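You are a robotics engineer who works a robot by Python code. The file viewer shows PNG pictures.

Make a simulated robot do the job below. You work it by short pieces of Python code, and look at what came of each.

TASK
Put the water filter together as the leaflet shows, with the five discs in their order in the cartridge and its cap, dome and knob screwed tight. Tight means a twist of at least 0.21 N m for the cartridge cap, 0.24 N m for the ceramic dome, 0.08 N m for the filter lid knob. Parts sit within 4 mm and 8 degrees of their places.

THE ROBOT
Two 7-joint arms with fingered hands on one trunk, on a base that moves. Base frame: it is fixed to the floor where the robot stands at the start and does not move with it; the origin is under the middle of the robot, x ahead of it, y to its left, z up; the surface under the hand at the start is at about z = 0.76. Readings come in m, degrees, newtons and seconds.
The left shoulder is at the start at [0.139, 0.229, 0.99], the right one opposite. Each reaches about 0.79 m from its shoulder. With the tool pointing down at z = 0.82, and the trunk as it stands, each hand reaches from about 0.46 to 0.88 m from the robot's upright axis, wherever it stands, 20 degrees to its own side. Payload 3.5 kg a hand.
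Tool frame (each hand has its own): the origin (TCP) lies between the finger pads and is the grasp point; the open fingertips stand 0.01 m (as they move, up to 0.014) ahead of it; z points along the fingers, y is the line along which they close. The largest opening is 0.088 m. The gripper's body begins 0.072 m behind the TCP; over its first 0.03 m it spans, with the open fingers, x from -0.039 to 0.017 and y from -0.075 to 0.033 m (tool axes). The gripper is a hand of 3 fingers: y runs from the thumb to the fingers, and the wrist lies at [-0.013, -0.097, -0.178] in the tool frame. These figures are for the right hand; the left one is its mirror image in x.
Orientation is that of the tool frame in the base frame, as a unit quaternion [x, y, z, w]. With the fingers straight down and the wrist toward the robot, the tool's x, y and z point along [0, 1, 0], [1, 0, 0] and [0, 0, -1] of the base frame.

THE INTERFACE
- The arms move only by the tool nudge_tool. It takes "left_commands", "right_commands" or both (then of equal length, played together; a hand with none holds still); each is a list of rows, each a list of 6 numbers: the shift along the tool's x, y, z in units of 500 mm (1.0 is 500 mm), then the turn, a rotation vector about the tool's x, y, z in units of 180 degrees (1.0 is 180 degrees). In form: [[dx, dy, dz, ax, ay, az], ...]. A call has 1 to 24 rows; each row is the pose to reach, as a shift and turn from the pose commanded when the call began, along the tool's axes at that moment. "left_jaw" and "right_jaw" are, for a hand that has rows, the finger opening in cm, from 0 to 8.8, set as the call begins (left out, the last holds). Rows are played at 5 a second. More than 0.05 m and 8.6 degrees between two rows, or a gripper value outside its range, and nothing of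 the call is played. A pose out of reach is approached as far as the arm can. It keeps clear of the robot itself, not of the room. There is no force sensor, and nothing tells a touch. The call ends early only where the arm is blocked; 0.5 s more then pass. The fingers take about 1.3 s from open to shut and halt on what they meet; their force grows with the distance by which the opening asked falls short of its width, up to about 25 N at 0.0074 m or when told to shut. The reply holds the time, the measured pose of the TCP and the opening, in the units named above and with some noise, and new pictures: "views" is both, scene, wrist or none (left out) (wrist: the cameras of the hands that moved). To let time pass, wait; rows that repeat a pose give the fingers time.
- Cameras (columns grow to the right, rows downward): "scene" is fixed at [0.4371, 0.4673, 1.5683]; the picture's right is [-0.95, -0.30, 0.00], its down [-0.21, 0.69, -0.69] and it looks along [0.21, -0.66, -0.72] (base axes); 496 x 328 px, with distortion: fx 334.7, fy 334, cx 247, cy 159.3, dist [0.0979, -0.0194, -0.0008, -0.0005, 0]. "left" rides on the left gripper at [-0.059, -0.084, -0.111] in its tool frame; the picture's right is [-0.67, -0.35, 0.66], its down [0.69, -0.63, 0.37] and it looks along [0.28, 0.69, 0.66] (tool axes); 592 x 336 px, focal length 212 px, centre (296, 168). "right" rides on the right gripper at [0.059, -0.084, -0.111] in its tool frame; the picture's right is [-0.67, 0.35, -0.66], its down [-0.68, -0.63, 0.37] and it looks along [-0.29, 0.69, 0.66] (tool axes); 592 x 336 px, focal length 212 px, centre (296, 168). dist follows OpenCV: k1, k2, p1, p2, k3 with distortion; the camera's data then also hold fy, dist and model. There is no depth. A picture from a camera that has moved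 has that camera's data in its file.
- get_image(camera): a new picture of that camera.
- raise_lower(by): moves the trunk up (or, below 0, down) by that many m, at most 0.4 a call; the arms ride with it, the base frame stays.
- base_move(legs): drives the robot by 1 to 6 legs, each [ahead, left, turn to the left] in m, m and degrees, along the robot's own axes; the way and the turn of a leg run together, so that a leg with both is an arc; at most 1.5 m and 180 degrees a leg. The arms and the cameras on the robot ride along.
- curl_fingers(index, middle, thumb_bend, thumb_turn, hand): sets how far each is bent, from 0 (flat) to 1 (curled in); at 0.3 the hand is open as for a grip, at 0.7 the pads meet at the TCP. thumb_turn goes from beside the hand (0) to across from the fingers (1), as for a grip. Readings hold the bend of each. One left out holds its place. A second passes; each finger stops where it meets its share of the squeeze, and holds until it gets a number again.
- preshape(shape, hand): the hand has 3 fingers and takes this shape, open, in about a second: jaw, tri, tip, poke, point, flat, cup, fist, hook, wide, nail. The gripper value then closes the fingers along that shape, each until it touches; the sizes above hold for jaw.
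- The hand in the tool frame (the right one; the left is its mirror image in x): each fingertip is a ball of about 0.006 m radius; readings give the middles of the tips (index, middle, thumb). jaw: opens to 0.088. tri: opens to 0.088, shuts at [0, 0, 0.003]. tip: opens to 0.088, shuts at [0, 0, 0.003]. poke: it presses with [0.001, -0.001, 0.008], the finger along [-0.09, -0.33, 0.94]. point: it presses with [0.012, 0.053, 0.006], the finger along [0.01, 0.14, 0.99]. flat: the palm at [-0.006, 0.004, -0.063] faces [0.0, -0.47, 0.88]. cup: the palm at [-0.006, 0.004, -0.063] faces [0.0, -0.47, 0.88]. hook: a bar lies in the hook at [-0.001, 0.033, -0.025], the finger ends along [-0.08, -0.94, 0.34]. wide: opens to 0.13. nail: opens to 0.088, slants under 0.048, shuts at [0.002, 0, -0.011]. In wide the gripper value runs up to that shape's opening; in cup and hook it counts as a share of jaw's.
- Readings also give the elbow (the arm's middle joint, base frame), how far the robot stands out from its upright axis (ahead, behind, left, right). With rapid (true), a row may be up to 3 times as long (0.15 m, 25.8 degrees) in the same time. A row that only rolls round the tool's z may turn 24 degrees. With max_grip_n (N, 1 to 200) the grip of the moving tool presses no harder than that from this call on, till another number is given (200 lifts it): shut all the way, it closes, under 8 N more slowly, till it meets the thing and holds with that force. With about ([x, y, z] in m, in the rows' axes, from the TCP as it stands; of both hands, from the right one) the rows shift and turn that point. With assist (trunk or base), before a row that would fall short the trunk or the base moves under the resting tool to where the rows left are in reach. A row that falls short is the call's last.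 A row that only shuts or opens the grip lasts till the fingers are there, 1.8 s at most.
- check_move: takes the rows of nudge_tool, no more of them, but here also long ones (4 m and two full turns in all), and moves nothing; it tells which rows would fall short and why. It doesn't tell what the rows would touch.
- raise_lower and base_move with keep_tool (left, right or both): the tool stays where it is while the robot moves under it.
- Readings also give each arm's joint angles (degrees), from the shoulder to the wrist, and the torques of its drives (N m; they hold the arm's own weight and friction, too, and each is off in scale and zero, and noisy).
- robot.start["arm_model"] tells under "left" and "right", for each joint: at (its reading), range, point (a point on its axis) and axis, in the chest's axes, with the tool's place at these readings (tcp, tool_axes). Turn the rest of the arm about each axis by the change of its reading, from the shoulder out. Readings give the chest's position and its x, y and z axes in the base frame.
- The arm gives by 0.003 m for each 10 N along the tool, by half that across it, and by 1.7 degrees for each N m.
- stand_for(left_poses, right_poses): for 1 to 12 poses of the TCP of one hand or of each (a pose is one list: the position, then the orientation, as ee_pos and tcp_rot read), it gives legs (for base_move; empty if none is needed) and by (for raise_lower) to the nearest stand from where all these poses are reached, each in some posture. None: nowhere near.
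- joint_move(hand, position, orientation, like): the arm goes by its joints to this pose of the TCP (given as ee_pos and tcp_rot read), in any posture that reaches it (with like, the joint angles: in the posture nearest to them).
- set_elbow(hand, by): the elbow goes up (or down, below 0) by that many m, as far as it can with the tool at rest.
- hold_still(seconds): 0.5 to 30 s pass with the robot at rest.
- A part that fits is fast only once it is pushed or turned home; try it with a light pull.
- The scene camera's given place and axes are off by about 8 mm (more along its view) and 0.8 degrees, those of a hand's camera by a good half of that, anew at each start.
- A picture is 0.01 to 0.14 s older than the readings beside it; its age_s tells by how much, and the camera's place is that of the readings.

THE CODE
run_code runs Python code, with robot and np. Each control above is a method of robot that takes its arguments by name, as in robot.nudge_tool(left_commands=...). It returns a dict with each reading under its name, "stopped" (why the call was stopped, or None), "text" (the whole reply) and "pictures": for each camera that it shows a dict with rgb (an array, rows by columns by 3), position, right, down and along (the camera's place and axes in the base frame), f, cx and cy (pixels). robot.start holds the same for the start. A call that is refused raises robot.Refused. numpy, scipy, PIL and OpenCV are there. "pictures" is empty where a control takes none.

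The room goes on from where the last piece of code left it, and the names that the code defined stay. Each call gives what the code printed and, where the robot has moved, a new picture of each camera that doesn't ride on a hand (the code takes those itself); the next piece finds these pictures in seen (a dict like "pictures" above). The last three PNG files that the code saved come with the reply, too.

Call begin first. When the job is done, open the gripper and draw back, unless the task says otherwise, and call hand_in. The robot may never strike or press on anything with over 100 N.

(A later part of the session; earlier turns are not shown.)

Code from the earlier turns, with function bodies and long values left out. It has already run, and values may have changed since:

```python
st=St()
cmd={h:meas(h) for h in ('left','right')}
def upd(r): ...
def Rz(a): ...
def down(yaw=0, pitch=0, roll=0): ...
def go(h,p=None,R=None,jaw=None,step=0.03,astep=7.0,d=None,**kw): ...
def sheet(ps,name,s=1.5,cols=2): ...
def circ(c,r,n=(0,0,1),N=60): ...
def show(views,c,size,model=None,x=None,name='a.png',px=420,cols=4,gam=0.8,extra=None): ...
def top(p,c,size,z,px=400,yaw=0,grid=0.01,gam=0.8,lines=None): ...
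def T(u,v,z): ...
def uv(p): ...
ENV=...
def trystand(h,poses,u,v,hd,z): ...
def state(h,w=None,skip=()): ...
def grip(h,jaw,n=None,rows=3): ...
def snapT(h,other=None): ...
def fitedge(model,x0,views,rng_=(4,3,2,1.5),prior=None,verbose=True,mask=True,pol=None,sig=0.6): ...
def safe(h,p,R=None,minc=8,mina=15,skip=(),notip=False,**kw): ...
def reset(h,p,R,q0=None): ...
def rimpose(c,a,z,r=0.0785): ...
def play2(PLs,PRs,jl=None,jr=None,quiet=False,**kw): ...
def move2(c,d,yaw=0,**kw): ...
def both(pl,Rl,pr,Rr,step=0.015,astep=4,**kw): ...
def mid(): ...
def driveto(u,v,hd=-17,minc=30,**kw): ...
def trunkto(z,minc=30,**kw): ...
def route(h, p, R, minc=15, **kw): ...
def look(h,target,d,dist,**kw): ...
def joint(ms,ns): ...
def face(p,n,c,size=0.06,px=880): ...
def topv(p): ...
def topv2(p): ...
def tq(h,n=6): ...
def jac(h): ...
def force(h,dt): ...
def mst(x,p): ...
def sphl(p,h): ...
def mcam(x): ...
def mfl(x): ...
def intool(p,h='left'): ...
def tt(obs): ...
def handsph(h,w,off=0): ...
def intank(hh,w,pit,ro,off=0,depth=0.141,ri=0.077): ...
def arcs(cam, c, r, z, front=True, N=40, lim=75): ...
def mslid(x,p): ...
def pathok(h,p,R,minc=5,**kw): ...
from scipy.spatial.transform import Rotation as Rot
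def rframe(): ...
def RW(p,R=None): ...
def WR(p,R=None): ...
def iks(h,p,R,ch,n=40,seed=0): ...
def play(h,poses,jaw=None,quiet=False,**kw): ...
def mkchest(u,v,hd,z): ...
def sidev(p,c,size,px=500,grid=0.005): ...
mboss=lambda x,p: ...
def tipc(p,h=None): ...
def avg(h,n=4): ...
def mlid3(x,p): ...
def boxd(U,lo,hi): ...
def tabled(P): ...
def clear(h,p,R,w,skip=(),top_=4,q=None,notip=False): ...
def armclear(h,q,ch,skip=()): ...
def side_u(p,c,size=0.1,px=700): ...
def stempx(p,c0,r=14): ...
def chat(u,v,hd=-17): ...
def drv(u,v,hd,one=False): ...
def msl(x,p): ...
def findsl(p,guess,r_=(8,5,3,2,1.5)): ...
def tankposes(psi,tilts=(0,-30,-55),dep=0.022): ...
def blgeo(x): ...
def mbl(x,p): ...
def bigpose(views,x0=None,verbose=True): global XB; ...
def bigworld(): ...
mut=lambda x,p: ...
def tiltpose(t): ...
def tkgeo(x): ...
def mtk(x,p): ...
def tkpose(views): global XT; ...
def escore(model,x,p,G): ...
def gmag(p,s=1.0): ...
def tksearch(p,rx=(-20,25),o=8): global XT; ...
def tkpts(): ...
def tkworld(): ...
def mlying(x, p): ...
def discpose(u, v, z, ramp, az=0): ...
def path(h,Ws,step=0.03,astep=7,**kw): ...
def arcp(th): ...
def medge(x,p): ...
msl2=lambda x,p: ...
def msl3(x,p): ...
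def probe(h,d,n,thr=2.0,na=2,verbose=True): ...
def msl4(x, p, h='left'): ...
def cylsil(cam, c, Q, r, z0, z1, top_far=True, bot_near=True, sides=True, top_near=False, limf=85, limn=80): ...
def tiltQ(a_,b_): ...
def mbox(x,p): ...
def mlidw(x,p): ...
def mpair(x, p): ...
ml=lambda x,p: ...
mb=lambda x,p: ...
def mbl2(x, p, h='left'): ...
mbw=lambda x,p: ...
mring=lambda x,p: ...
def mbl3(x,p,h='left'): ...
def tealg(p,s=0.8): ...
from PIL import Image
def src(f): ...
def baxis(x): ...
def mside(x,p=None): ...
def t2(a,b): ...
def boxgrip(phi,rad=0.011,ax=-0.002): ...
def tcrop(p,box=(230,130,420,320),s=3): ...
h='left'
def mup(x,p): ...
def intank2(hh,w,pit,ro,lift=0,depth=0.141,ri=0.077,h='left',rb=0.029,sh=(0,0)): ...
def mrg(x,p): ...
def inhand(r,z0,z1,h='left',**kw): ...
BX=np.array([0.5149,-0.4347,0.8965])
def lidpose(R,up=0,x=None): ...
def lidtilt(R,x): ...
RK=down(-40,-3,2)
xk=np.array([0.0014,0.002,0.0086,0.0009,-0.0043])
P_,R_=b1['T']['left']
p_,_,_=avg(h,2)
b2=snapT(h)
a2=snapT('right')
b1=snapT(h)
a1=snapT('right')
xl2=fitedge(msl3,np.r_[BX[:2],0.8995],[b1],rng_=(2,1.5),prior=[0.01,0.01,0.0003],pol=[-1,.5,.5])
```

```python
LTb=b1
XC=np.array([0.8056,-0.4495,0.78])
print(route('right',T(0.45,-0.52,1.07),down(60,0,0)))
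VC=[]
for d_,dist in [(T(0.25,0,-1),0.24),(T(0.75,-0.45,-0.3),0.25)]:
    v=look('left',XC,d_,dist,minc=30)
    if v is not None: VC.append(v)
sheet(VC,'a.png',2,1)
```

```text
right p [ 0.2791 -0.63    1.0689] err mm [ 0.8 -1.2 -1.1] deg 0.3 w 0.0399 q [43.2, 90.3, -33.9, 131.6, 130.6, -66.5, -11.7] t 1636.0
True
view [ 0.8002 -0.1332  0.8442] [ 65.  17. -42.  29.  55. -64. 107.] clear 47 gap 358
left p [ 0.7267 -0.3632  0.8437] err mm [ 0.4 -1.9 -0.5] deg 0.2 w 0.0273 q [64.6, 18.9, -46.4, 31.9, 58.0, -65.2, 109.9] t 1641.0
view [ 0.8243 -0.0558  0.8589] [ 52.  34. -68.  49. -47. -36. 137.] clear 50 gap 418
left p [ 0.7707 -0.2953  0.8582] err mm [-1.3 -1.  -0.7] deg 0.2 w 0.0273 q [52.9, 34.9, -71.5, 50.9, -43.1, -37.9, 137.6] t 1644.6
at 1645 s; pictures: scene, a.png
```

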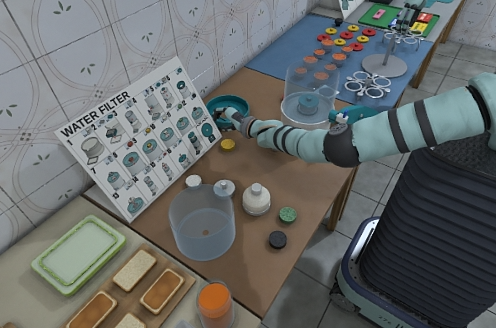

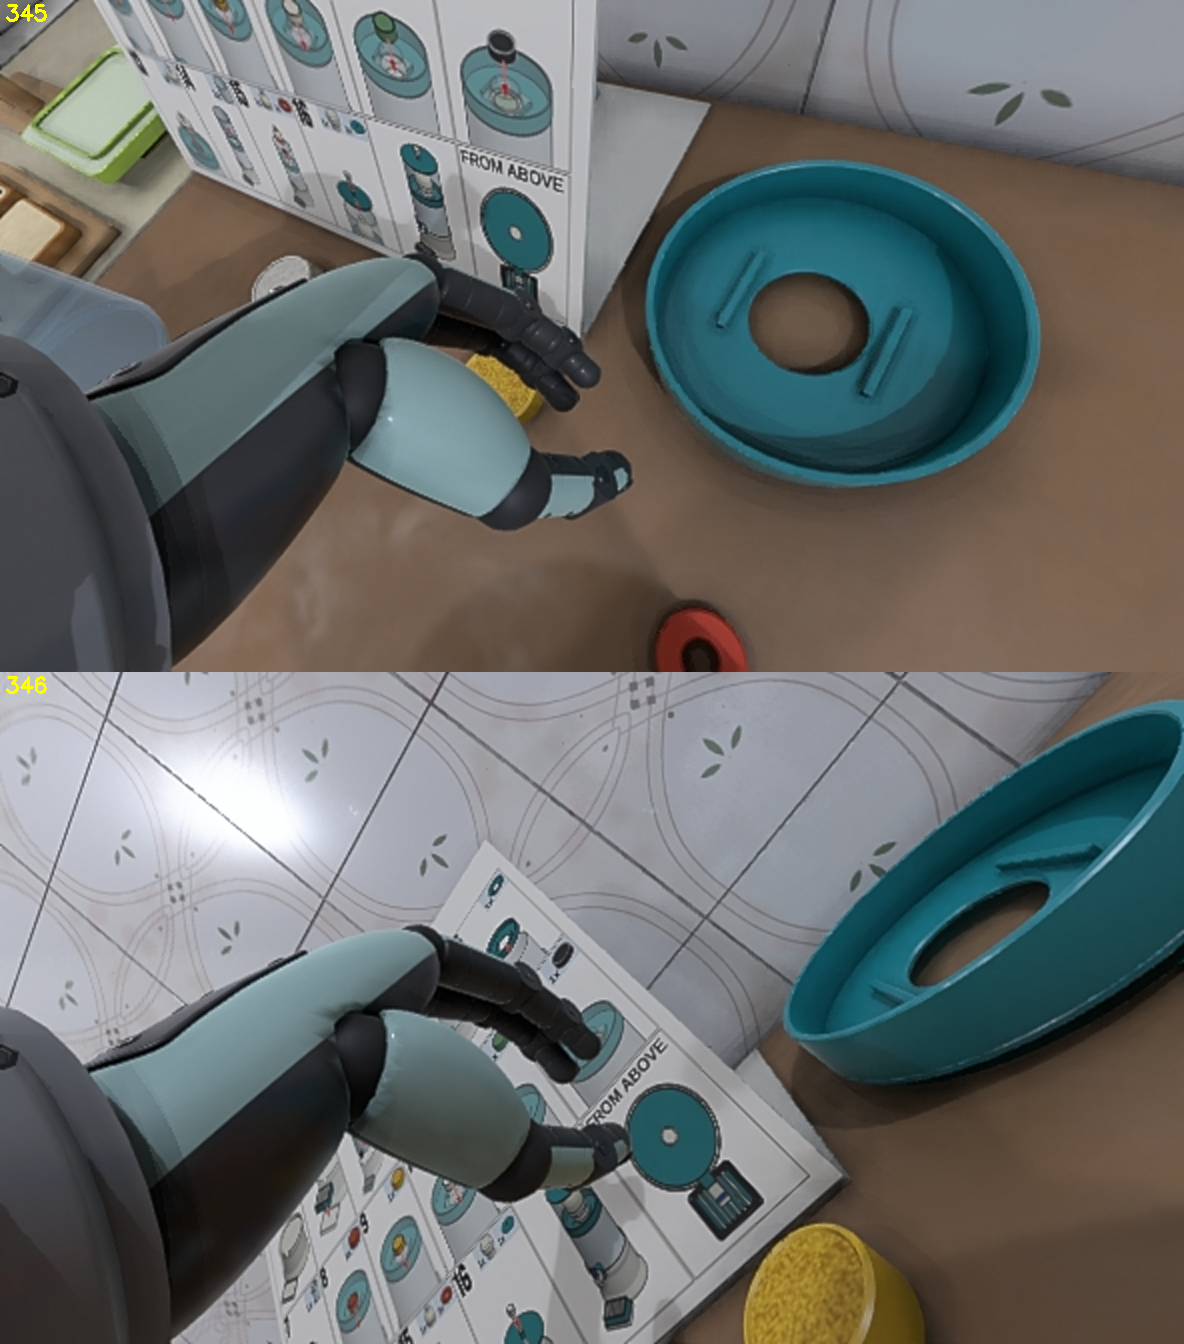

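```python
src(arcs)
def mcol(x,p):
    # cx,cy,ztop,ro,ri,zfloor,rhole,zbot
    cam=p['position']; c=x[:2]
    return [circ([*c,x[2]],x[3],N=80),circ([*c,x[2]],x[4],N=80),arcs(cam,c,x[6],x[5],front=True,lim=80),arcs(cam,c,x[3],x[7],front=True,lim=50),arcs(cam,c,x[4],x[5],front=False,lim=60)]
x0=np.array([0.8056,-0.4495,0.7955,0.0815,0.0785,0.772,0.028,0.769])
xc=fitedge(mcol,x0,VC,rng_=(3,2,1.5,1),prior=[0.005]*8)
show(VC,XC,0.18,mcol,xc,name='a.png',px=900)
Image.fromarray(top(VC[0],np.r_[xc[:2],0],0.14,xc[5]+0.003,px=840,yaw=-17,grid=0.01)).save('b.png')
```

```text
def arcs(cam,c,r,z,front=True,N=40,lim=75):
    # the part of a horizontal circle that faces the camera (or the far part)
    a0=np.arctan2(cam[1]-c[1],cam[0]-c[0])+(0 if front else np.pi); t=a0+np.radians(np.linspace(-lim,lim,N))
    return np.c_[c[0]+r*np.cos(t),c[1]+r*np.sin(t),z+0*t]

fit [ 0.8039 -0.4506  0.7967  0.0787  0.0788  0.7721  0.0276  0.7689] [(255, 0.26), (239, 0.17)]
at 1645 s; pictures: a.png, b.png
```

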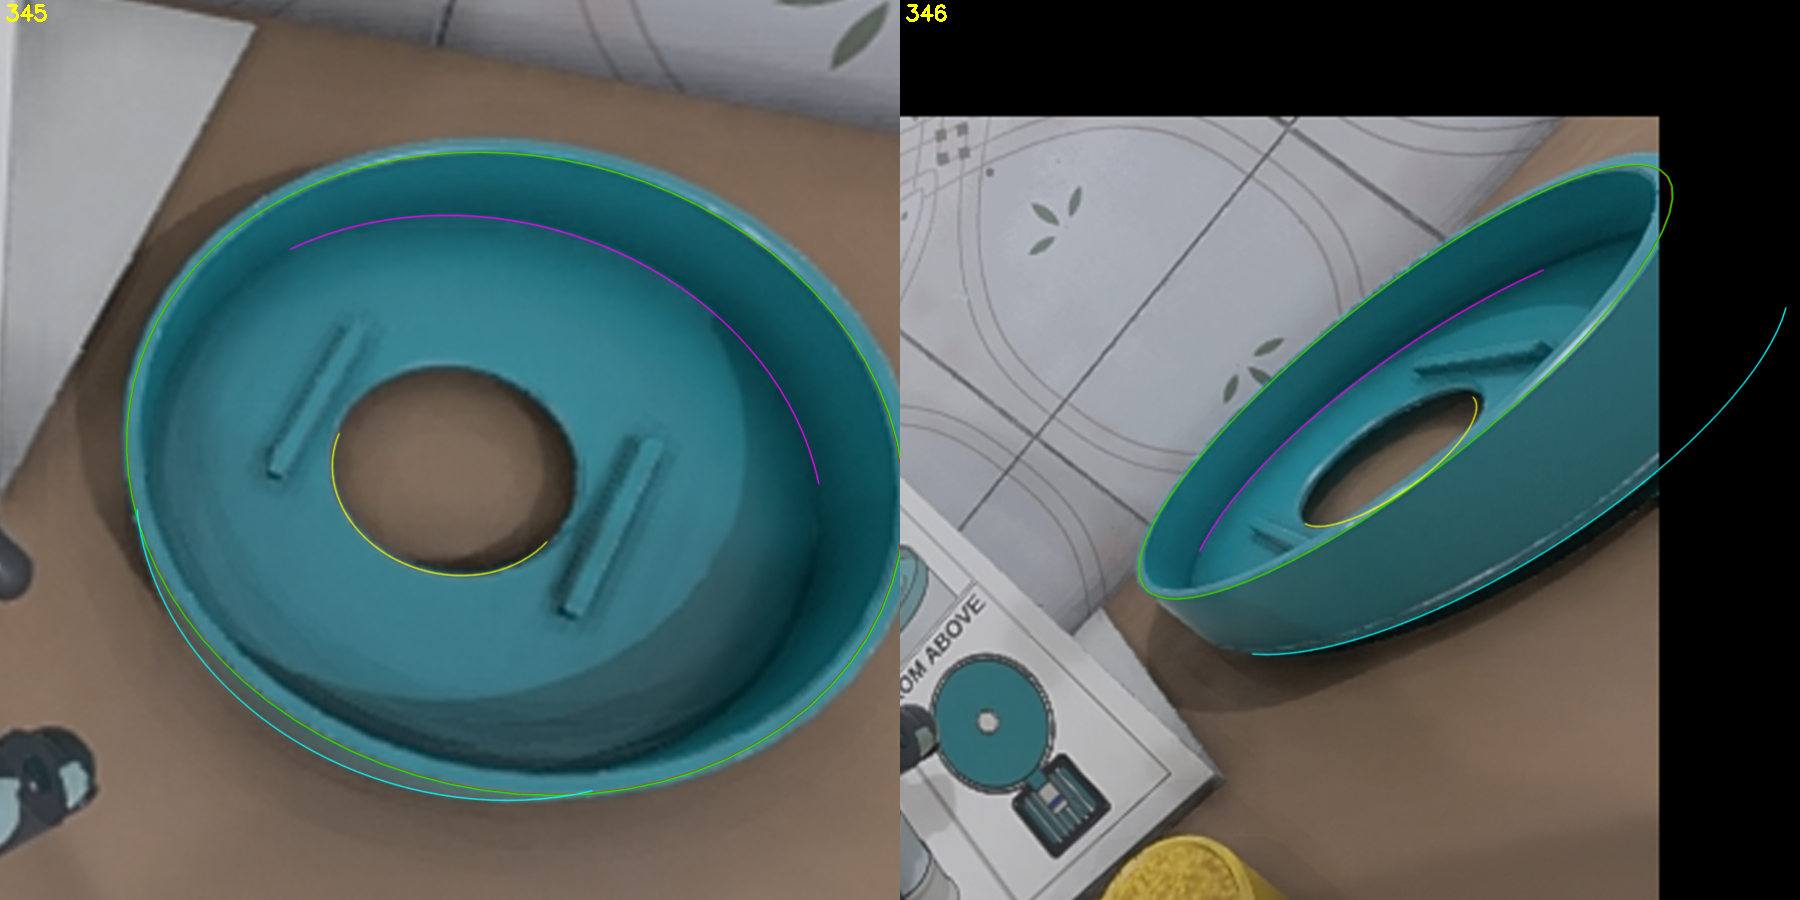

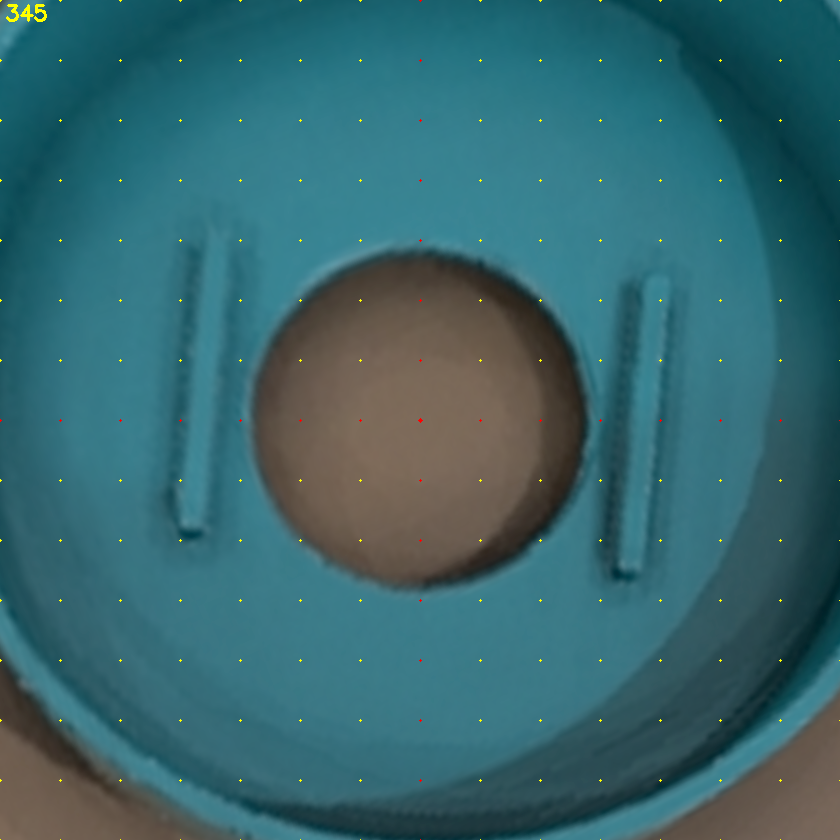

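```python
XC=np.array([0.8042,-0.4503,0.796])
for az in (135,128,120):
    p_,R_=rimpose(XC,az,0.7855)
    print(az,uv(p_),clear(h,p_,R_,0.03,skip=('collar',),top_=4))
    p2,R2=rimpose(BX,az+2.7,1.045); R2=down(az+182.7,12,0)
    for vb,zb in ((-0.30,1.22),(-0.2,1.22),(-0.2,1.17)):
        trystand(h,[(p_,R_),(p_+[0,0,0.27],R2),(p2,R2)],0.135,vb,-17,zb)
def mrim(x,p): return [circ(x[:3],x[3],N=100)]
xt=fitedge(mrim,np.r_[0.5163,-0.4355,1.002,0.080],[LTb,a1],rng_=(2,1.5,1),prior=[0.005,0.005,0.005,0.0003])
im1=show([LTb],np.r_[xt[:2],0.96],0.17,mrim,xt,name=None,px=800)
im2=top(LTb,T(0.54,-0.26,0),0.2,0.895,px=800,yaw=-20)
Image.fromarray(np.hstack([im1,im2])).save('a.png')
```

```text
135 [ 0.8314 -0.1586  0.7855] [(14, 'table', 'tip'), (38, 'lower', 'cam'), (48, 'stand', 'cam'), (60, 'leaflet', 'palm')]
(0.135, -0.3, -17, 1.22)  | NO(0.053) [ 67   8 -57   5 102 -35 -29] (36, 'lower') | NO(0.044) [ 93  17 -49   2 107 -62 -15] (197, 'lower') | NO(0.235) [ 100    0  -40    2  100 -110   27] (197, 'lower')
(0.135, -0.2, -17, 1.22)  | NO(0.069) [ 68   0 -69   5  98 -30 -13] (60, 'lower') | NO(0.034) [ 96   6 -60   2 105 -55  -3] (200, 'lower') | NO(0.199) [ 108  -18  -56    2   95 -102   49] (198, 'lower')
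(0.135, -0.2, -17, 1.17)  | NO(0.024) [ 78   0 -60   2  94 -37 -11] (57, 'lower') | NO(0.043) [103   8 -52   2  99 -64   2] (194, 'lower') | NO(0.204) [ 117  -16  -43    2   92 -112   53] (198, 'lower')
128 [ 0.8364 -0.1505  0.7855] [(14, 'table', 'tip'), (51, 'leaflet', 'tip'), (58, 'lower', 'cam'), (63, 'stand', 'cam')]
(0.135, -0.3, -17, 1.22)  | NO(0.064) [ 67   8 -48   3 102 -39 -41] (43, 'lower') | NO(0.034) [ 92  19 -41   2 107 -65 -26] (202, 'lower') | NO(0.229) [  97    5  -30    2  103 -110   10] (190, 'lower')
(0.135, -0.2, -17, 1.22)  | NO(0.081) [ 67   2 -62   7 101 -33 -26] (72, 'lower') | NO(0.027) [ 95   9 -53   2 108 -57 -16] (208, 'lower') | NO(0.200) [ 105  -13  -48    2   99 -100   31] (200, 'lower')
(0.135, -0.2, -17, 1.17)  | NO(0.033) [ 77   2 -53   2  96 -40 -25] (70, 'lower') | NO(0.036) [102  11 -45   2 101 -66 -10] (202, 'lower') | NO(0.206) [ 115  -11  -37    2   95 -110   37] (200, 'lower')
120 [ 0.8433 -0.142   0.7855] [(14, 'table', 'tip'), (37, 'leaflet', 'tip'), (83, 'lower', 'cam'), (84, 'stand', 'cam')]
(0.135, -0.3, -17, 1.22)  | NO(0.079) [ 66   9 -42   4 103 -45 -51] (51, 'lower') | NO(0.019) [ 90  20 -35   2 109 -68 -36] (207, 'lower') | NO(0.218) [  93   10  -23    2  109 -113   -4] (180, 'lower')
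(0.135, -0.2, -17, 1.22)  | NO(0.094) [ 68   0 -50   2 101 -38 -42] (77, 'lower') | NO(0.015) [ 93  11 -43   2 107 -60 -28] (218, 'lower') | NO(0.196) [ 102   -7  -36    2  100 -100   12] (196, 'lower')
(0.135, -0.2, -17, 1.17)  | NO(0.046) [ 77   3 -46   2  98 -44 -37] (82, 'lower') | NO(0.025) [101  13 -39   2 104 -68 -22] (210, 'lower') | NO(0.203) [ 111   -5  -30    2   99 -110   20] (197, 'lower')
fit [ 0.5153 -0.4344  1.0004  0.0796] [(72, 0.15), (63, 0.17)]
at 1645 s; pictures: a.png
```

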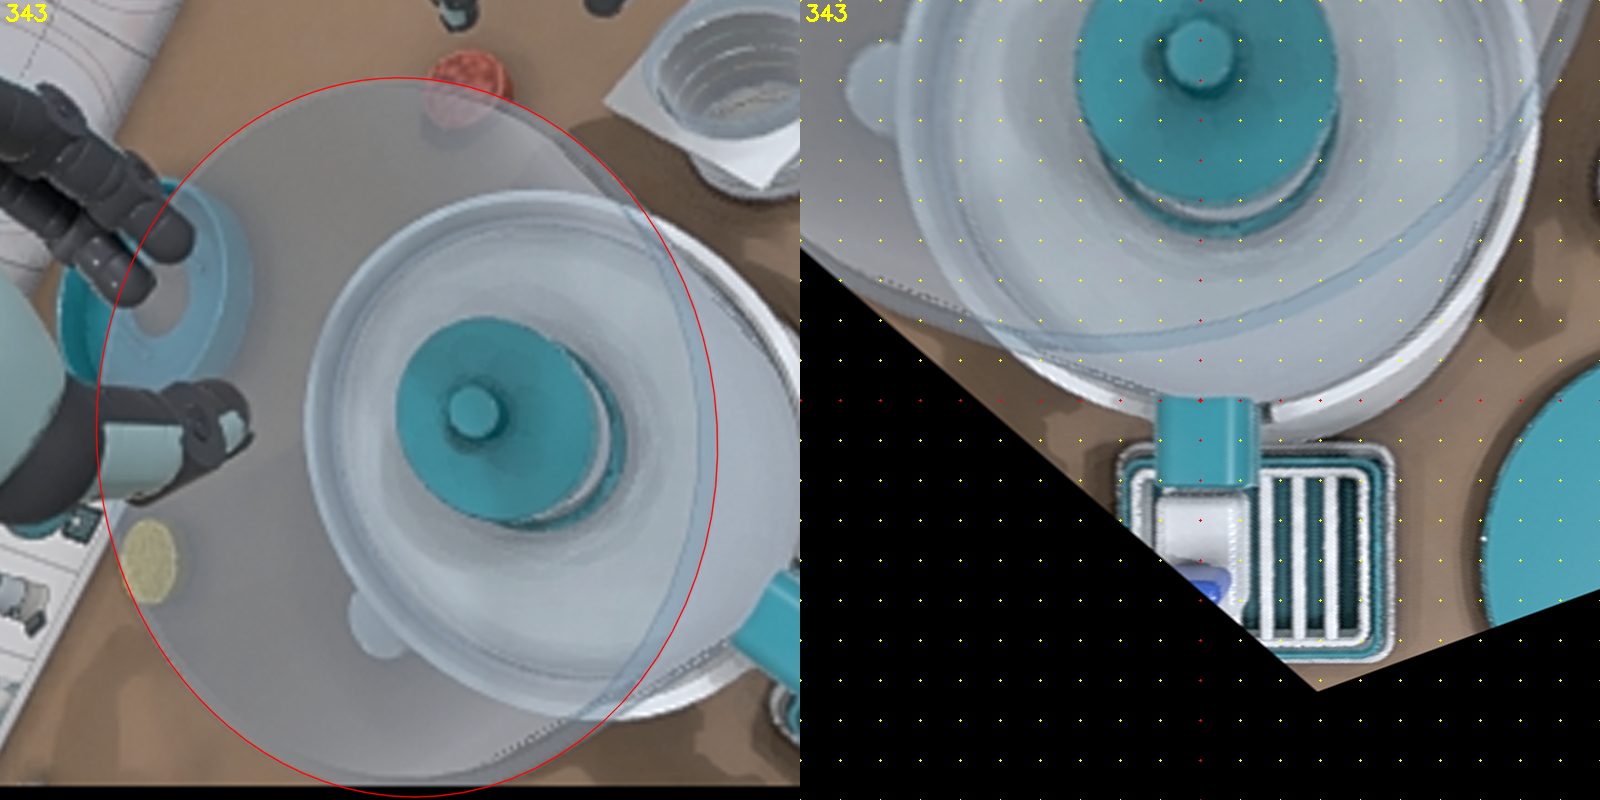

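```python
LT=np.array([0.5153,-0.4344,1.001]); ENV['lower']=('tube',LT[:2].copy(),0.0785,0.861,1.002)
for az in (135,128,122):
    p_,_=rimpose(XC,az,0.7845); R_=down(az+180,14,0)
    print(az,uv(p_),clear(h,p_,R_,0.03,skip=('collar',),top_=4))
    p2,_=rimpose(LT,az+2.7,1.035); R2=down(az+182.7,14,0)
    for vb,zb in ((-0.30,1.16),(-0.22,1.16),(-0.22,1.10),(-0.15,1.13)):
        trystand(h,[(p2,R2),(p_+[0,0,0.2],R2),(p_,R_)],0.135,vb,-17,zb)
```

```text
135 [ 0.8314 -0.1586  0.7845] [(10, 'table', 'tip'), (27, 'stand', 'cam'), (34, 'lower', 'cam'), (61, 'leaflet', 'tip')]
(0.135, -0.3, -17, 1.16)  | ok  [  67   53  -48  142   76 -106  101] (191, 'lower') | ok  [ 70  41 -43  71  73 -60  30] (137, 'lower') | ok  [ 60  27 -49  46  72 -31   0] (83, 'lower')
(0.135, -0.22, -17, 1.16)  | ok  [  76   37  -56  133   75 -116  111] (187, 'lower') | ok  [ 76  32 -49  68  66 -61  40] (141, 'lower') | ok  [ 66  19 -57  40  63 -28  14] (87, 'lower')
(0.135, -0.22, -17, 1.1)  | ok  [  94   41  -53  135   92 -121  121] (185, 'lower') | ok  [ 80  35 -40  77  70 -75  45] (137, 'lower') | ok  [ 65  27 -46  65  53 -47  31] (69, 'domek')
(0.135, -0.15, -17, 1.13)  | ok  [  90   26  -58  123   82 -122  120] (185, 'lower') | ok  [ 84  25 -50  65  64 -67  48] (143, 'lower') | ok  [ 71  15 -58  44  51 -35  32] (94, 'lower')
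128 [ 0.8364 -0.1505  0.7845] [(10, 'table', 'tip'), (49, 'leaflet', 'tip'), (51, 'stand', 'cam'), (60, 'lower', 'cam')]
(0.135, -0.3, -17, 1.16)  | ok  [ 63  57 -43 140  75 -95  85] (195, 'lower') | ok  [ 70  40 -40  66  82 -60  14] (152, 'lower') | ok  [ 61  23 -39  36  90 -37 -29] (98, 'lower')
(0.135, -0.22, -17, 1.16)  | ok  [  72   41  -52  133   73 -106   97] (191, 'lower') | ok  [ 75  32 -46  63  75 -58  24] (157, 'lower') | ok  [ 66  16 -47  31  84 -31 -20] (107, 'lower')
(0.135, -0.22, -17, 1.1)  | ok  [  89   45  -49  136   89 -112  106] (182, 'upper') | ok  [ 80  35 -38  73  76 -72  32] (142, 'upper') | ok  [ 65  27 -42  60  65 -46  11] (66, 'domek')
(0.135, -0.15, -17, 1.13)  | ok  [  86   29  -55  125   78 -113  106] (182, 'upper') | ok  [ 83  26 -47  62  71 -63  33] (160, 'lower') | ok  [ 71  14 -52  39  67 -33   6] (96, 'domek')
122 [ 0.8415 -0.144   0.7845] [(10, 'table', 'tip'), (39, 'leaflet', 'tip'), (73, 'stand', 'cam'), (82, 'lower', 'cam')]
(0.135, -0.3, -17, 1.16)  | ok  [ 59  59 -39 138  77 -87  72] (198, 'lower') | ok  [ 71  38 -37  59  91 -61   0] (162, 'lower') | ok  [ 68  17 -27  14 103 -45 -56] (92, 'lower')
(0.135, -0.22, -17, 1.16)  | ok  [ 69  43 -49 132  73 -97  84] (187, 'upper') | ok  [ 75  31 -43  58  83 -59   9] (171, 'lower') | NO(0.003) [ 72  10 -35  11 102 -37 -52] (108, 'lower')
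(0.135, -0.22, -17, 1.1)  | ok  [  84   47  -45  135   88 -104   93] (168, 'upper') | ok  [ 80  35 -35  68  83 -72  20] (143, 'upper') | ok  [ 65  25 -37  54  76 -48  -7] (66, 'domek')
(0.135, -0.15, -17, 1.13)  | ok  [  83   32  -52  125   77 -106   95] (169, 'upper') | ok  [ 82  25 -43  58  78 -62  20] (169, 'upper') | ok  [ 72  11 -43  29  82 -36 -19] (100, 'domek')
at 1645 s; pictures: none, as the robot has not moved
```

```python
print(route(h,T(0.72,-0.06,1.02),down(-50,14,0)))
driveto(0.135,-0.27); trunkto(1.16)
AZ=130; PC,_=rimpose(XC,AZ,0.7845); RC=down(AZ+180,14,0)
print(route(h,PC-RC[:,2]*0.05,RC,jaw=2.6)); state(h)
b=snapT(h)
def mcol2(x,p): return [arcs(p['position'],x[:2],0.0803,x[2],front=False,lim=100,N=60),arcs(p['position'],x[:2],0.0772,x[2],front=True,lim=70),arcs(p['position'],x[:2],0.0277,x[2]-0.024,front=True,lim=80)]
xc2=fitedge(mcol2,XC,[b]+VC,rng_=(2,1.5,1),prior=[0.005,0.005,0.003])
xc3=fitedge(mcol2,xc2,[b],rng_=(2,1.5,1),prior=[0.005,0.005,0.0005])
show([b],XC,0.17,mcol2,xc3,name='a.png',px=900)
```

```text
left p [ 0.6709 -0.2691  1.0198] err mm [-0.1 -1.2 -0.2] deg 0.3 w 0.0273 q [108.2, 65.0, -130.2, 90.8, 18.7, 3.4, 95.1] t 1647.0
True
None [0.0535, -0.2975, -17.9] [0.646, 0.256, 0.495, 0.592]
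robot [  0.138  -0.269 -17.9  ]
None [0.0639, -0.3018, 1.1596] [[0.9441, -0.3031, -0.1296], [0.3057, 0.9521, 0.0004], [0.1233, -0.04, 0.9916]] [-0.236, 0.219]
left p [ 0.6999 -0.2469  0.9581] err mm [ 0.   0.  -0.1] deg 0.0 w 0.0273 q [114.2, 68.9, -132.3, 96.3, 42.1, 0.8, 72.3] t 1651.8
right p [ 0.3092 -0.6097  1.0087] err mm [ 0.  -0.  -0.1] deg 0.0 w 0.0399 q [39.0, 94.1, -25.8, 135.1, 131.8, -64.9, -11.6] t 1651.8
left p [ 0.7484 -0.3807  0.8334] err mm [2.4 0.2 0.4] deg 0.3 w 0.0273 q [92.0, 37.5, -119.4, 60.2, 44.0, 1.3, 73.4] t 1654.2
True
clear [(34, 'collar', 'tip'), (55, 'lower', 'cam'), (59, 'leaflet', 'tip'), (59, 'table', 'tip')] arm (108, 'lower') elbow [0.504  0.0415 1.1546] chest z 1.1596
fit [ 0.8027 -0.4502  0.7963] [(93, 0.27), (111, 0.37), (123, 0.26)]
fit [ 0.8023 -0.4505  0.7959] [(97, 0.16)]
at 1655 s; pictures: scene, a.png
```

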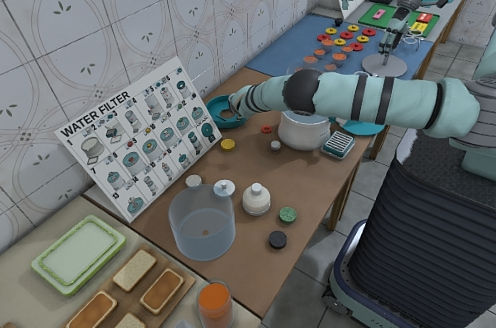

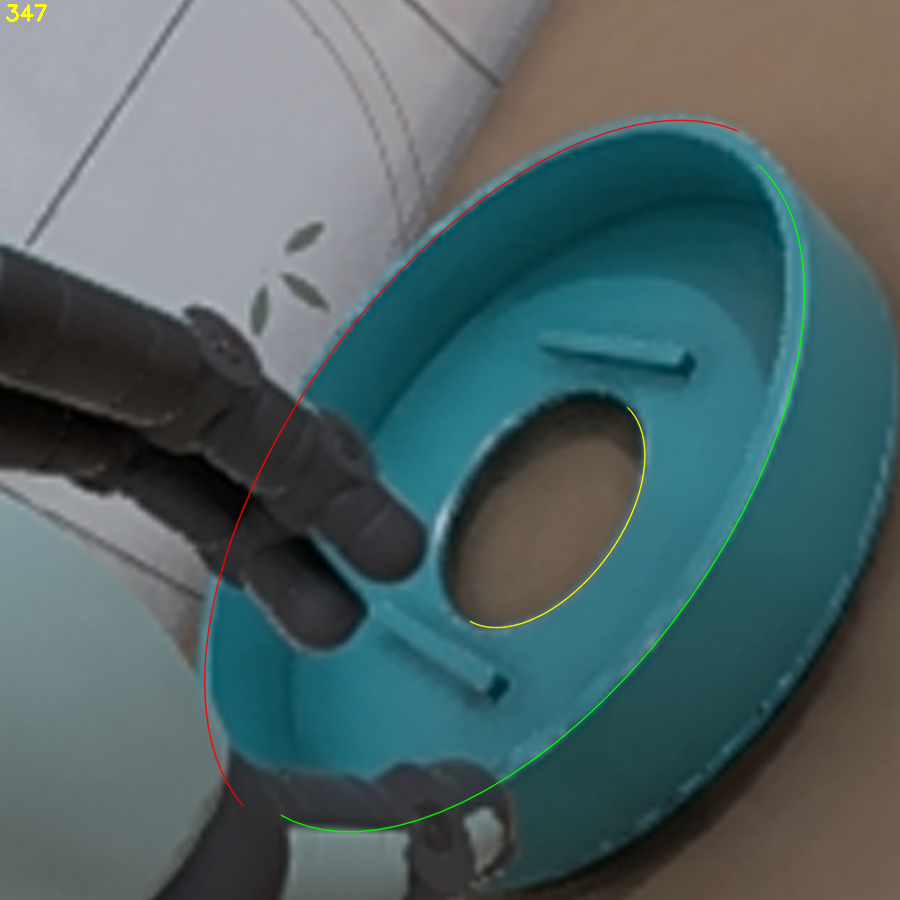

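```python
r=upd(robot.set_elbow(hand='left',by=-0.10)); print(r['stopped'],r['left_joint angles'],r['left_elbow']); state(h)
b=snapT(h)
def mcol2(x,p): return [arcs(p['position'],x[:2],x[3],x[2],front=False,lim=90,N=60),arcs(p['position'],x[:2],x[4],x[2],front=True,lim=60),arcs(p['position'],x[:2],x[4],x[2],front=False,lim=80),arcs(p['position'],x[:2],x[5],x[6],front=True,lim=80)]
xc2=fitedge(mcol2,np.r_[XC,0.0818,0.0787,0.0277,0.772],[b]+VC,rng_=(1.2,1,1),prior=[0.005,0.005,0.003,0.003,0.003,0.002,0.003])
show([b,VC[0]],XC,0.17,mcol2,xc2,name='a.png',px=900)
```

```text
None [91.7, 38.2, -118.0, 61.0, 17.8, 0.5, 98.8] [0.4935, -0.1078, 1.1524]
clear [(34, 'collar', 'tip'), (53, 'lower', 'cam'), (59, 'table', 'tip'), (60, 'leaflet', 'tip')] arm (108, 'lower') elbow [0.5035 0.0412 1.1524] chest z 1.1572
fit [ 0.8043 -0.4508  0.7963  0.0819  0.0788  0.0277  0.7717] [(120, 0.14), (177, 0.24), (161, 0.29)]
at 1657 s; pictures: scene, a.png
```

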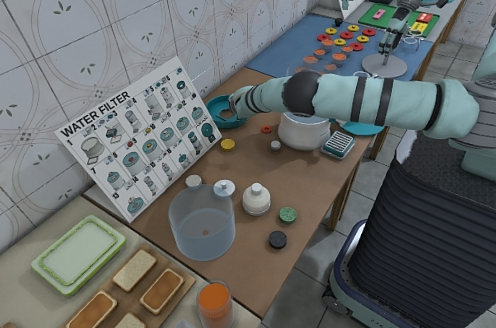

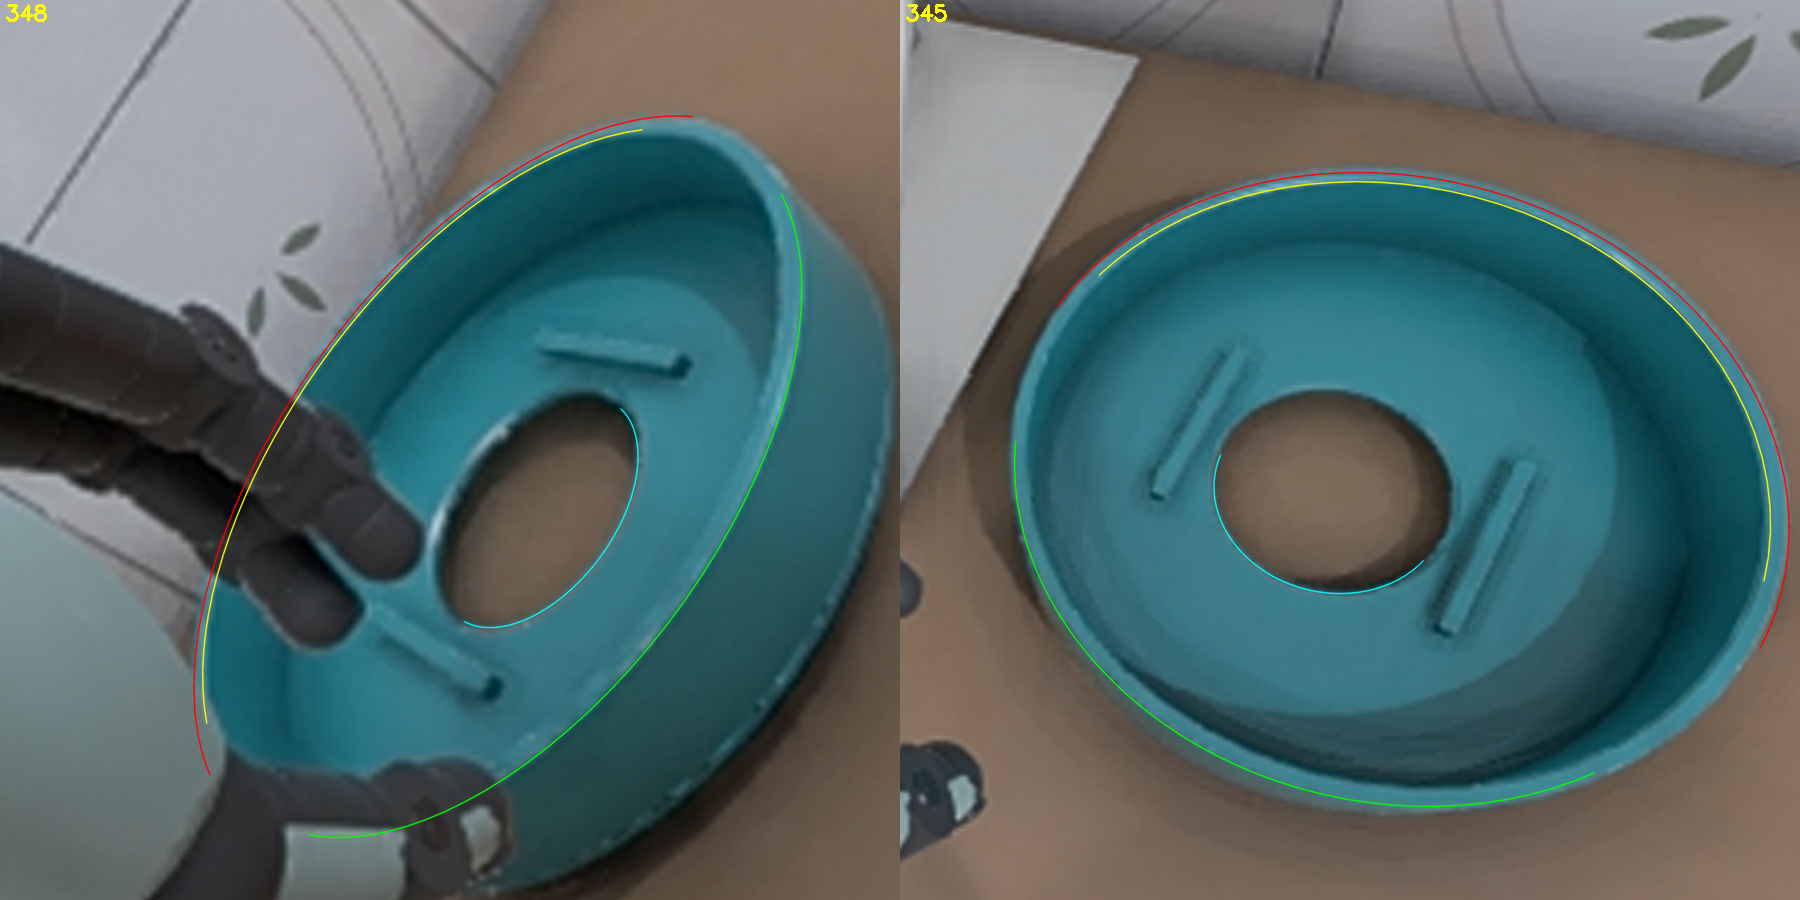

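```python
print(safe(h,cmd[h][0]+[-0.02,0.02,0.12]))
pj=T(0.66,0.0,1.12); print(safe(h,pj))
reset(h,pj,RC,q0=np.array([65,50,-45,110,75,-80,55.]))
state(h)
```

```text
left p [ 0.7257 -0.3614  0.9524] err mm [-0.3 -0.5 -0.6] deg 0.2 w 0.0273 q [113.5, 48.6, -130.9, 81.7, 25.2, -1.0, 102.8] t 1658.4
True
left p [ 0.6302 -0.1944  1.121 ] err mm [-1.  -1.4  1. ] deg 0.2 w 0.0273 q [151.7, 90.4, -145.5, 112.0, -66.4, 26.7, 168.6] t 1661.4
True
[ 54.  84. -23. 111. 109. -69.  29.] 6.96561520897258e-05
left p [ 0.6317 -0.1928  1.1183] err mm [ 0.5  0.2 -1.7] deg 0.1 w 0.0273 q [52.2, 84.0, -22.1, 111.3, 108.6, -68.5, 28.5] t 1664.8
clear [(206, 'lower', 'tip'), (274, 'upper', 'tip'), (278, 'domek', 'tip'), (292, 'stand', 'tip')] arm (276, 'orange') elbow [0.3314 0.2437 1.1744] chest z 1.1641
at 1665 s; pictures: scene
```

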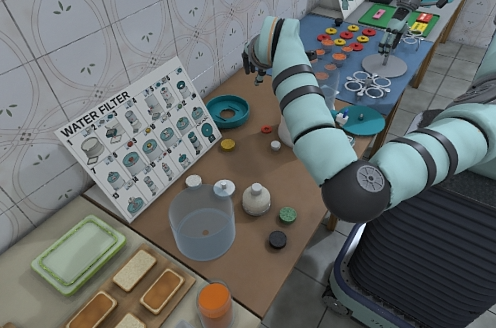

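```python
XC=np.array([0.8043,-0.4508,0.7963]); PC,_=rimpose(XC,AZ,0.7845,r=0.081)
print(safe(h,PC+[-0.03,0.03,0.17],RC)); print(safe(h,PC-RC[:,2]*0.04,RC)); state(h)
b=snapT(h)
def mcol3(x,p): 
    return [arcs(p['position'],x[:2],x[3],x[2],front=False,lim=90,N=60),arcs(p['position'],x[:2],x[5],x[6],front=True,lim=80),arcs(p['position'],x[:2],x[3],x[4],front=True,lim=60)]
xc2=fitedge(mcol3,np.r_[XC,0.083,0.768,0.0277,0.772],[b,VC[1]],rng_=(2,1.2,1),prior=[0.005,0.005,0.003,0.003,0.003,0.002,0.003],pol=[-1,.5,.5])
show([b,VC[1]],XC,0.17,mcol3,xc2,name='a.png',px=900)
```

```text
left p [ 0.7225 -0.3575  0.9548] err mm [0.3 1.3 0.3] deg 0.2 w 0.0273 q [61.1, 44.9, -40.7, 81.9, 75.1, -58.7, 24.4] t 1667.6
True
left p [ 0.7466 -0.3822  0.824 ] err mm [ 0.6 -0.9  0.7] deg 0.2 w 0.0273 q [58.1, 30.6, -43.6, 56.6, 71.8, -39.8, 2.0] t 1669.2
True
clear [(25, 'collar', 'tip'), (49, 'table', 'tip'), (52, 'lower', 'cam'), (59, 'leaflet', 'tip')] arm (110, 'lower') elbow [0.4533 0.0527 1.0194] chest z 1.1634
fit [ 0.8004 -0.4487  0.7975  0.0802  0.7698  0.0276  0.7743] [(72, 0.09), (106, 0.15)]
at 1670 s; pictures: scene, a.png
```

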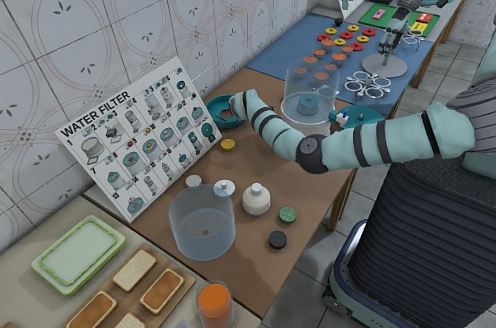

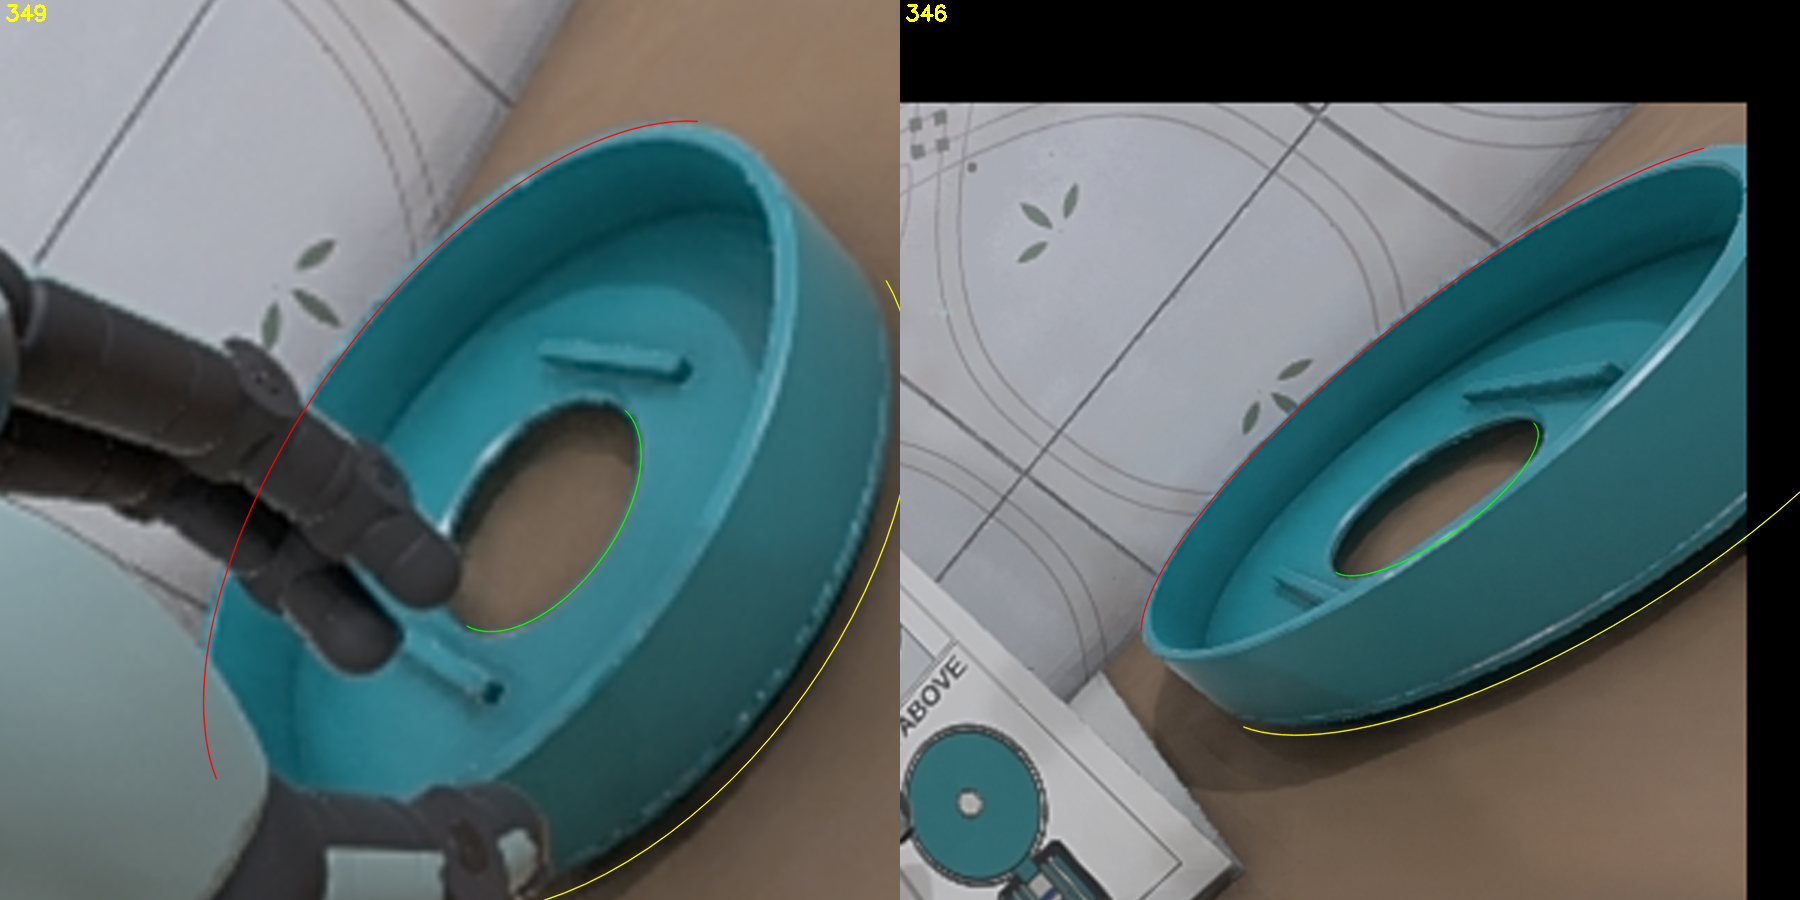

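```python
go(h,PC+[0,0,0.003],RC,step=0.008)
probe(h,[0,0,-0.0015],2,thr=1.5)
b0=snapT(h)
grip(h,1.2); grip(h,0.0,rows=4)
b1=snapT(h)
go(h,d=[0,0,0.02],step=0.005)
b2=snapT(h); print(st.r['left_grip_width'])
sheet([b0,b1,b2],'a.png',1.6,1)
```

```text
left p [ 0.7535 -0.3901  0.7868] err mm [ 1.3 -1.3 -0.7] deg 0.2 w 0.0273 q [59.1, 24.7, -43.1, 44.4, 76.7, -34.2, -10.8] t 1671.5
  p [ 0.7525 -0.3882  0.7857] lag 0.3 F [-0.3  0.1  0.5] w 0.0273
  p [ 0.753  -0.3889  0.7849] lag 1.0 F [-0.   0.1  0.3] w 0.0273
left p [ 0.753  -0.3888  0.7849] err mm [ 0.8 -0.   0.4] deg 0.2 w 0.01 q [59.0, 24.4, -43.0, 43.8, 77.0, -33.8, -11.6] t 1678.3
   tips [[-0.0067, 0.0115, 0.004], [0.0073, 0.0129, 0.0029], [-0.0004, -0.0134, 0.0038]] bend [0.63, 0.64, 0.65, 1.0]
left p [ 0.7529 -0.3888  0.7846] err mm [ 0.7 -0.   0.1] deg 0.2 w 0.0001 q [59.0, 24.3, -43.0, 43.8, 76.9, -33.9, -11.5] t 1679.8
   tips [[-0.0088, 0.0053, 0.0032], [0.0077, 0.0064, 0.0032], [0.0, -0.005, 0.0021]] bend [0.7, 0.7, 0.71, 1.0]
left p [ 0.7516 -0.3882  0.8044] err mm [-0.6  0.6 -0.1] deg 0.3 w 0.0001 q [59.1, 26.9, -43.3, 49.2, 74.0, -36.9, -4.6] t 1681.4
0.0001
at 1682 s; pictures: scene, a.png
```

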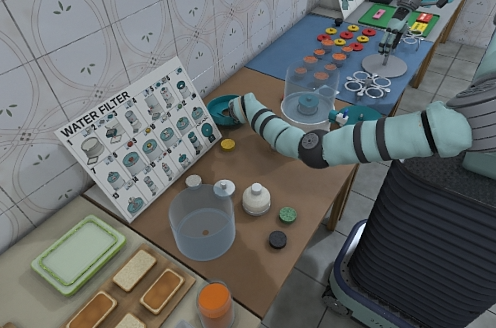

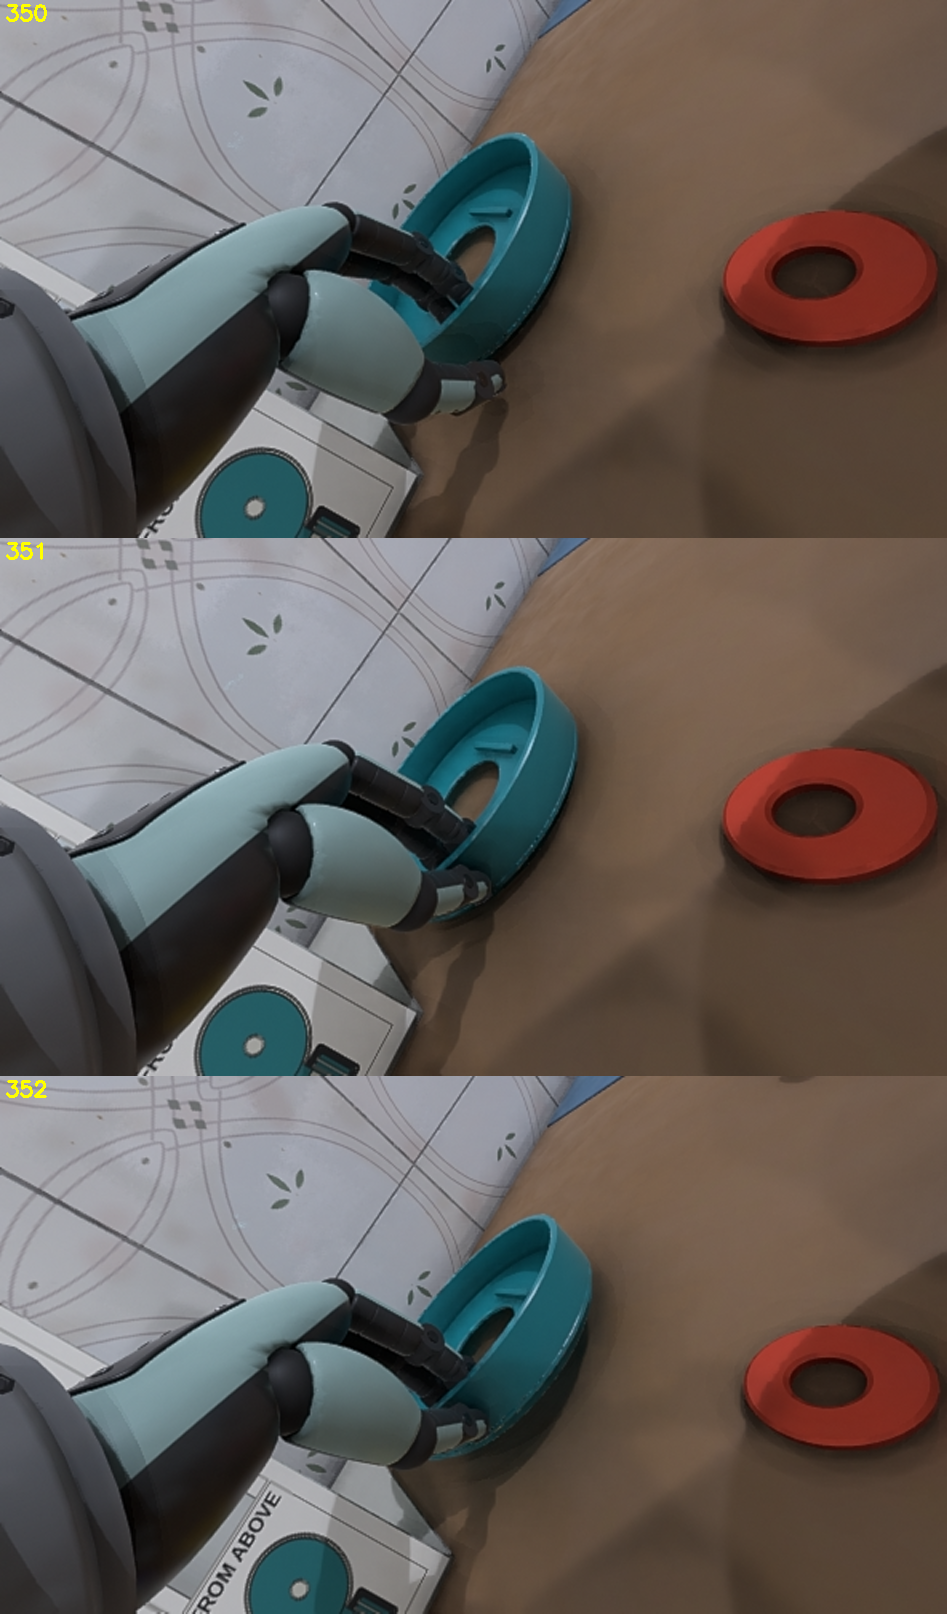

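```python
def colQ(x): return Rot.from_rotvec([x[3]*np.pi/0.18,x[4]*np.pi/0.18,0]).as_matrix()
def mcolw(x,p,ro=0.082,rh=0.0277,skirt=False):
    Q=colQ(x); c=np.array(x[:3]); cam=Q.T@(p['position']-c)
    L=[arcs(cam,[0,0],ro,0,front=False,lim=100,N=60),arcs(cam,[0,0],rh,-0.024,front=True,lim=80),arcs(cam,[0,0],ro,-0.028,front=True,lim=60),arcs(cam,[0,0],ro-0.003,0,front=True,lim=70)]
    return [c+l@Q.T for l in L]
x0=np.r_[XC,0,0]
xa=fitedge(mcolw,x0,[b0],rng_=(2,1.5,1),prior=[0.005,0.005,0.002,0.002,0.002])
def hinged(p,th,piv=None):
    # collar pose when hinged by th (deg, far side down) about the pinch
    P_,R_=p['T']['left']; y=Rz(AZ+180)@np.array([1,0,0.]); ax=np.cross([0,0,1.],y)
    Q=Rot.from_rotvec(ax*np.radians(th)).as_matrix(); c=P_+R_@[0,0,0.003]+Q@(y*0.0805+[0,0,0.0145])
    return np.r_[c,ax[:2]*th/1000]
xb_=fitedge(mcolw,hinged(b2,7),[b2],rng_=(3,2,1.5,1),prior=[0.005,0.005,0.004,0.01,0.01])
show([b0,b2],XC,0.17,lambda x,p:mcolw(xa if p is b0 else xb_,p),None,name='a.png',px=800)
```

```text
fit [ 0.8065 -0.4539  0.7949  0.0004 -0.    ] [(93, 0.25)]
fit [ 0.7996 -0.4529  0.8064  0.0074  0.0049] [(96, 0.17)]
at 1682 s; pictures: a.png
```

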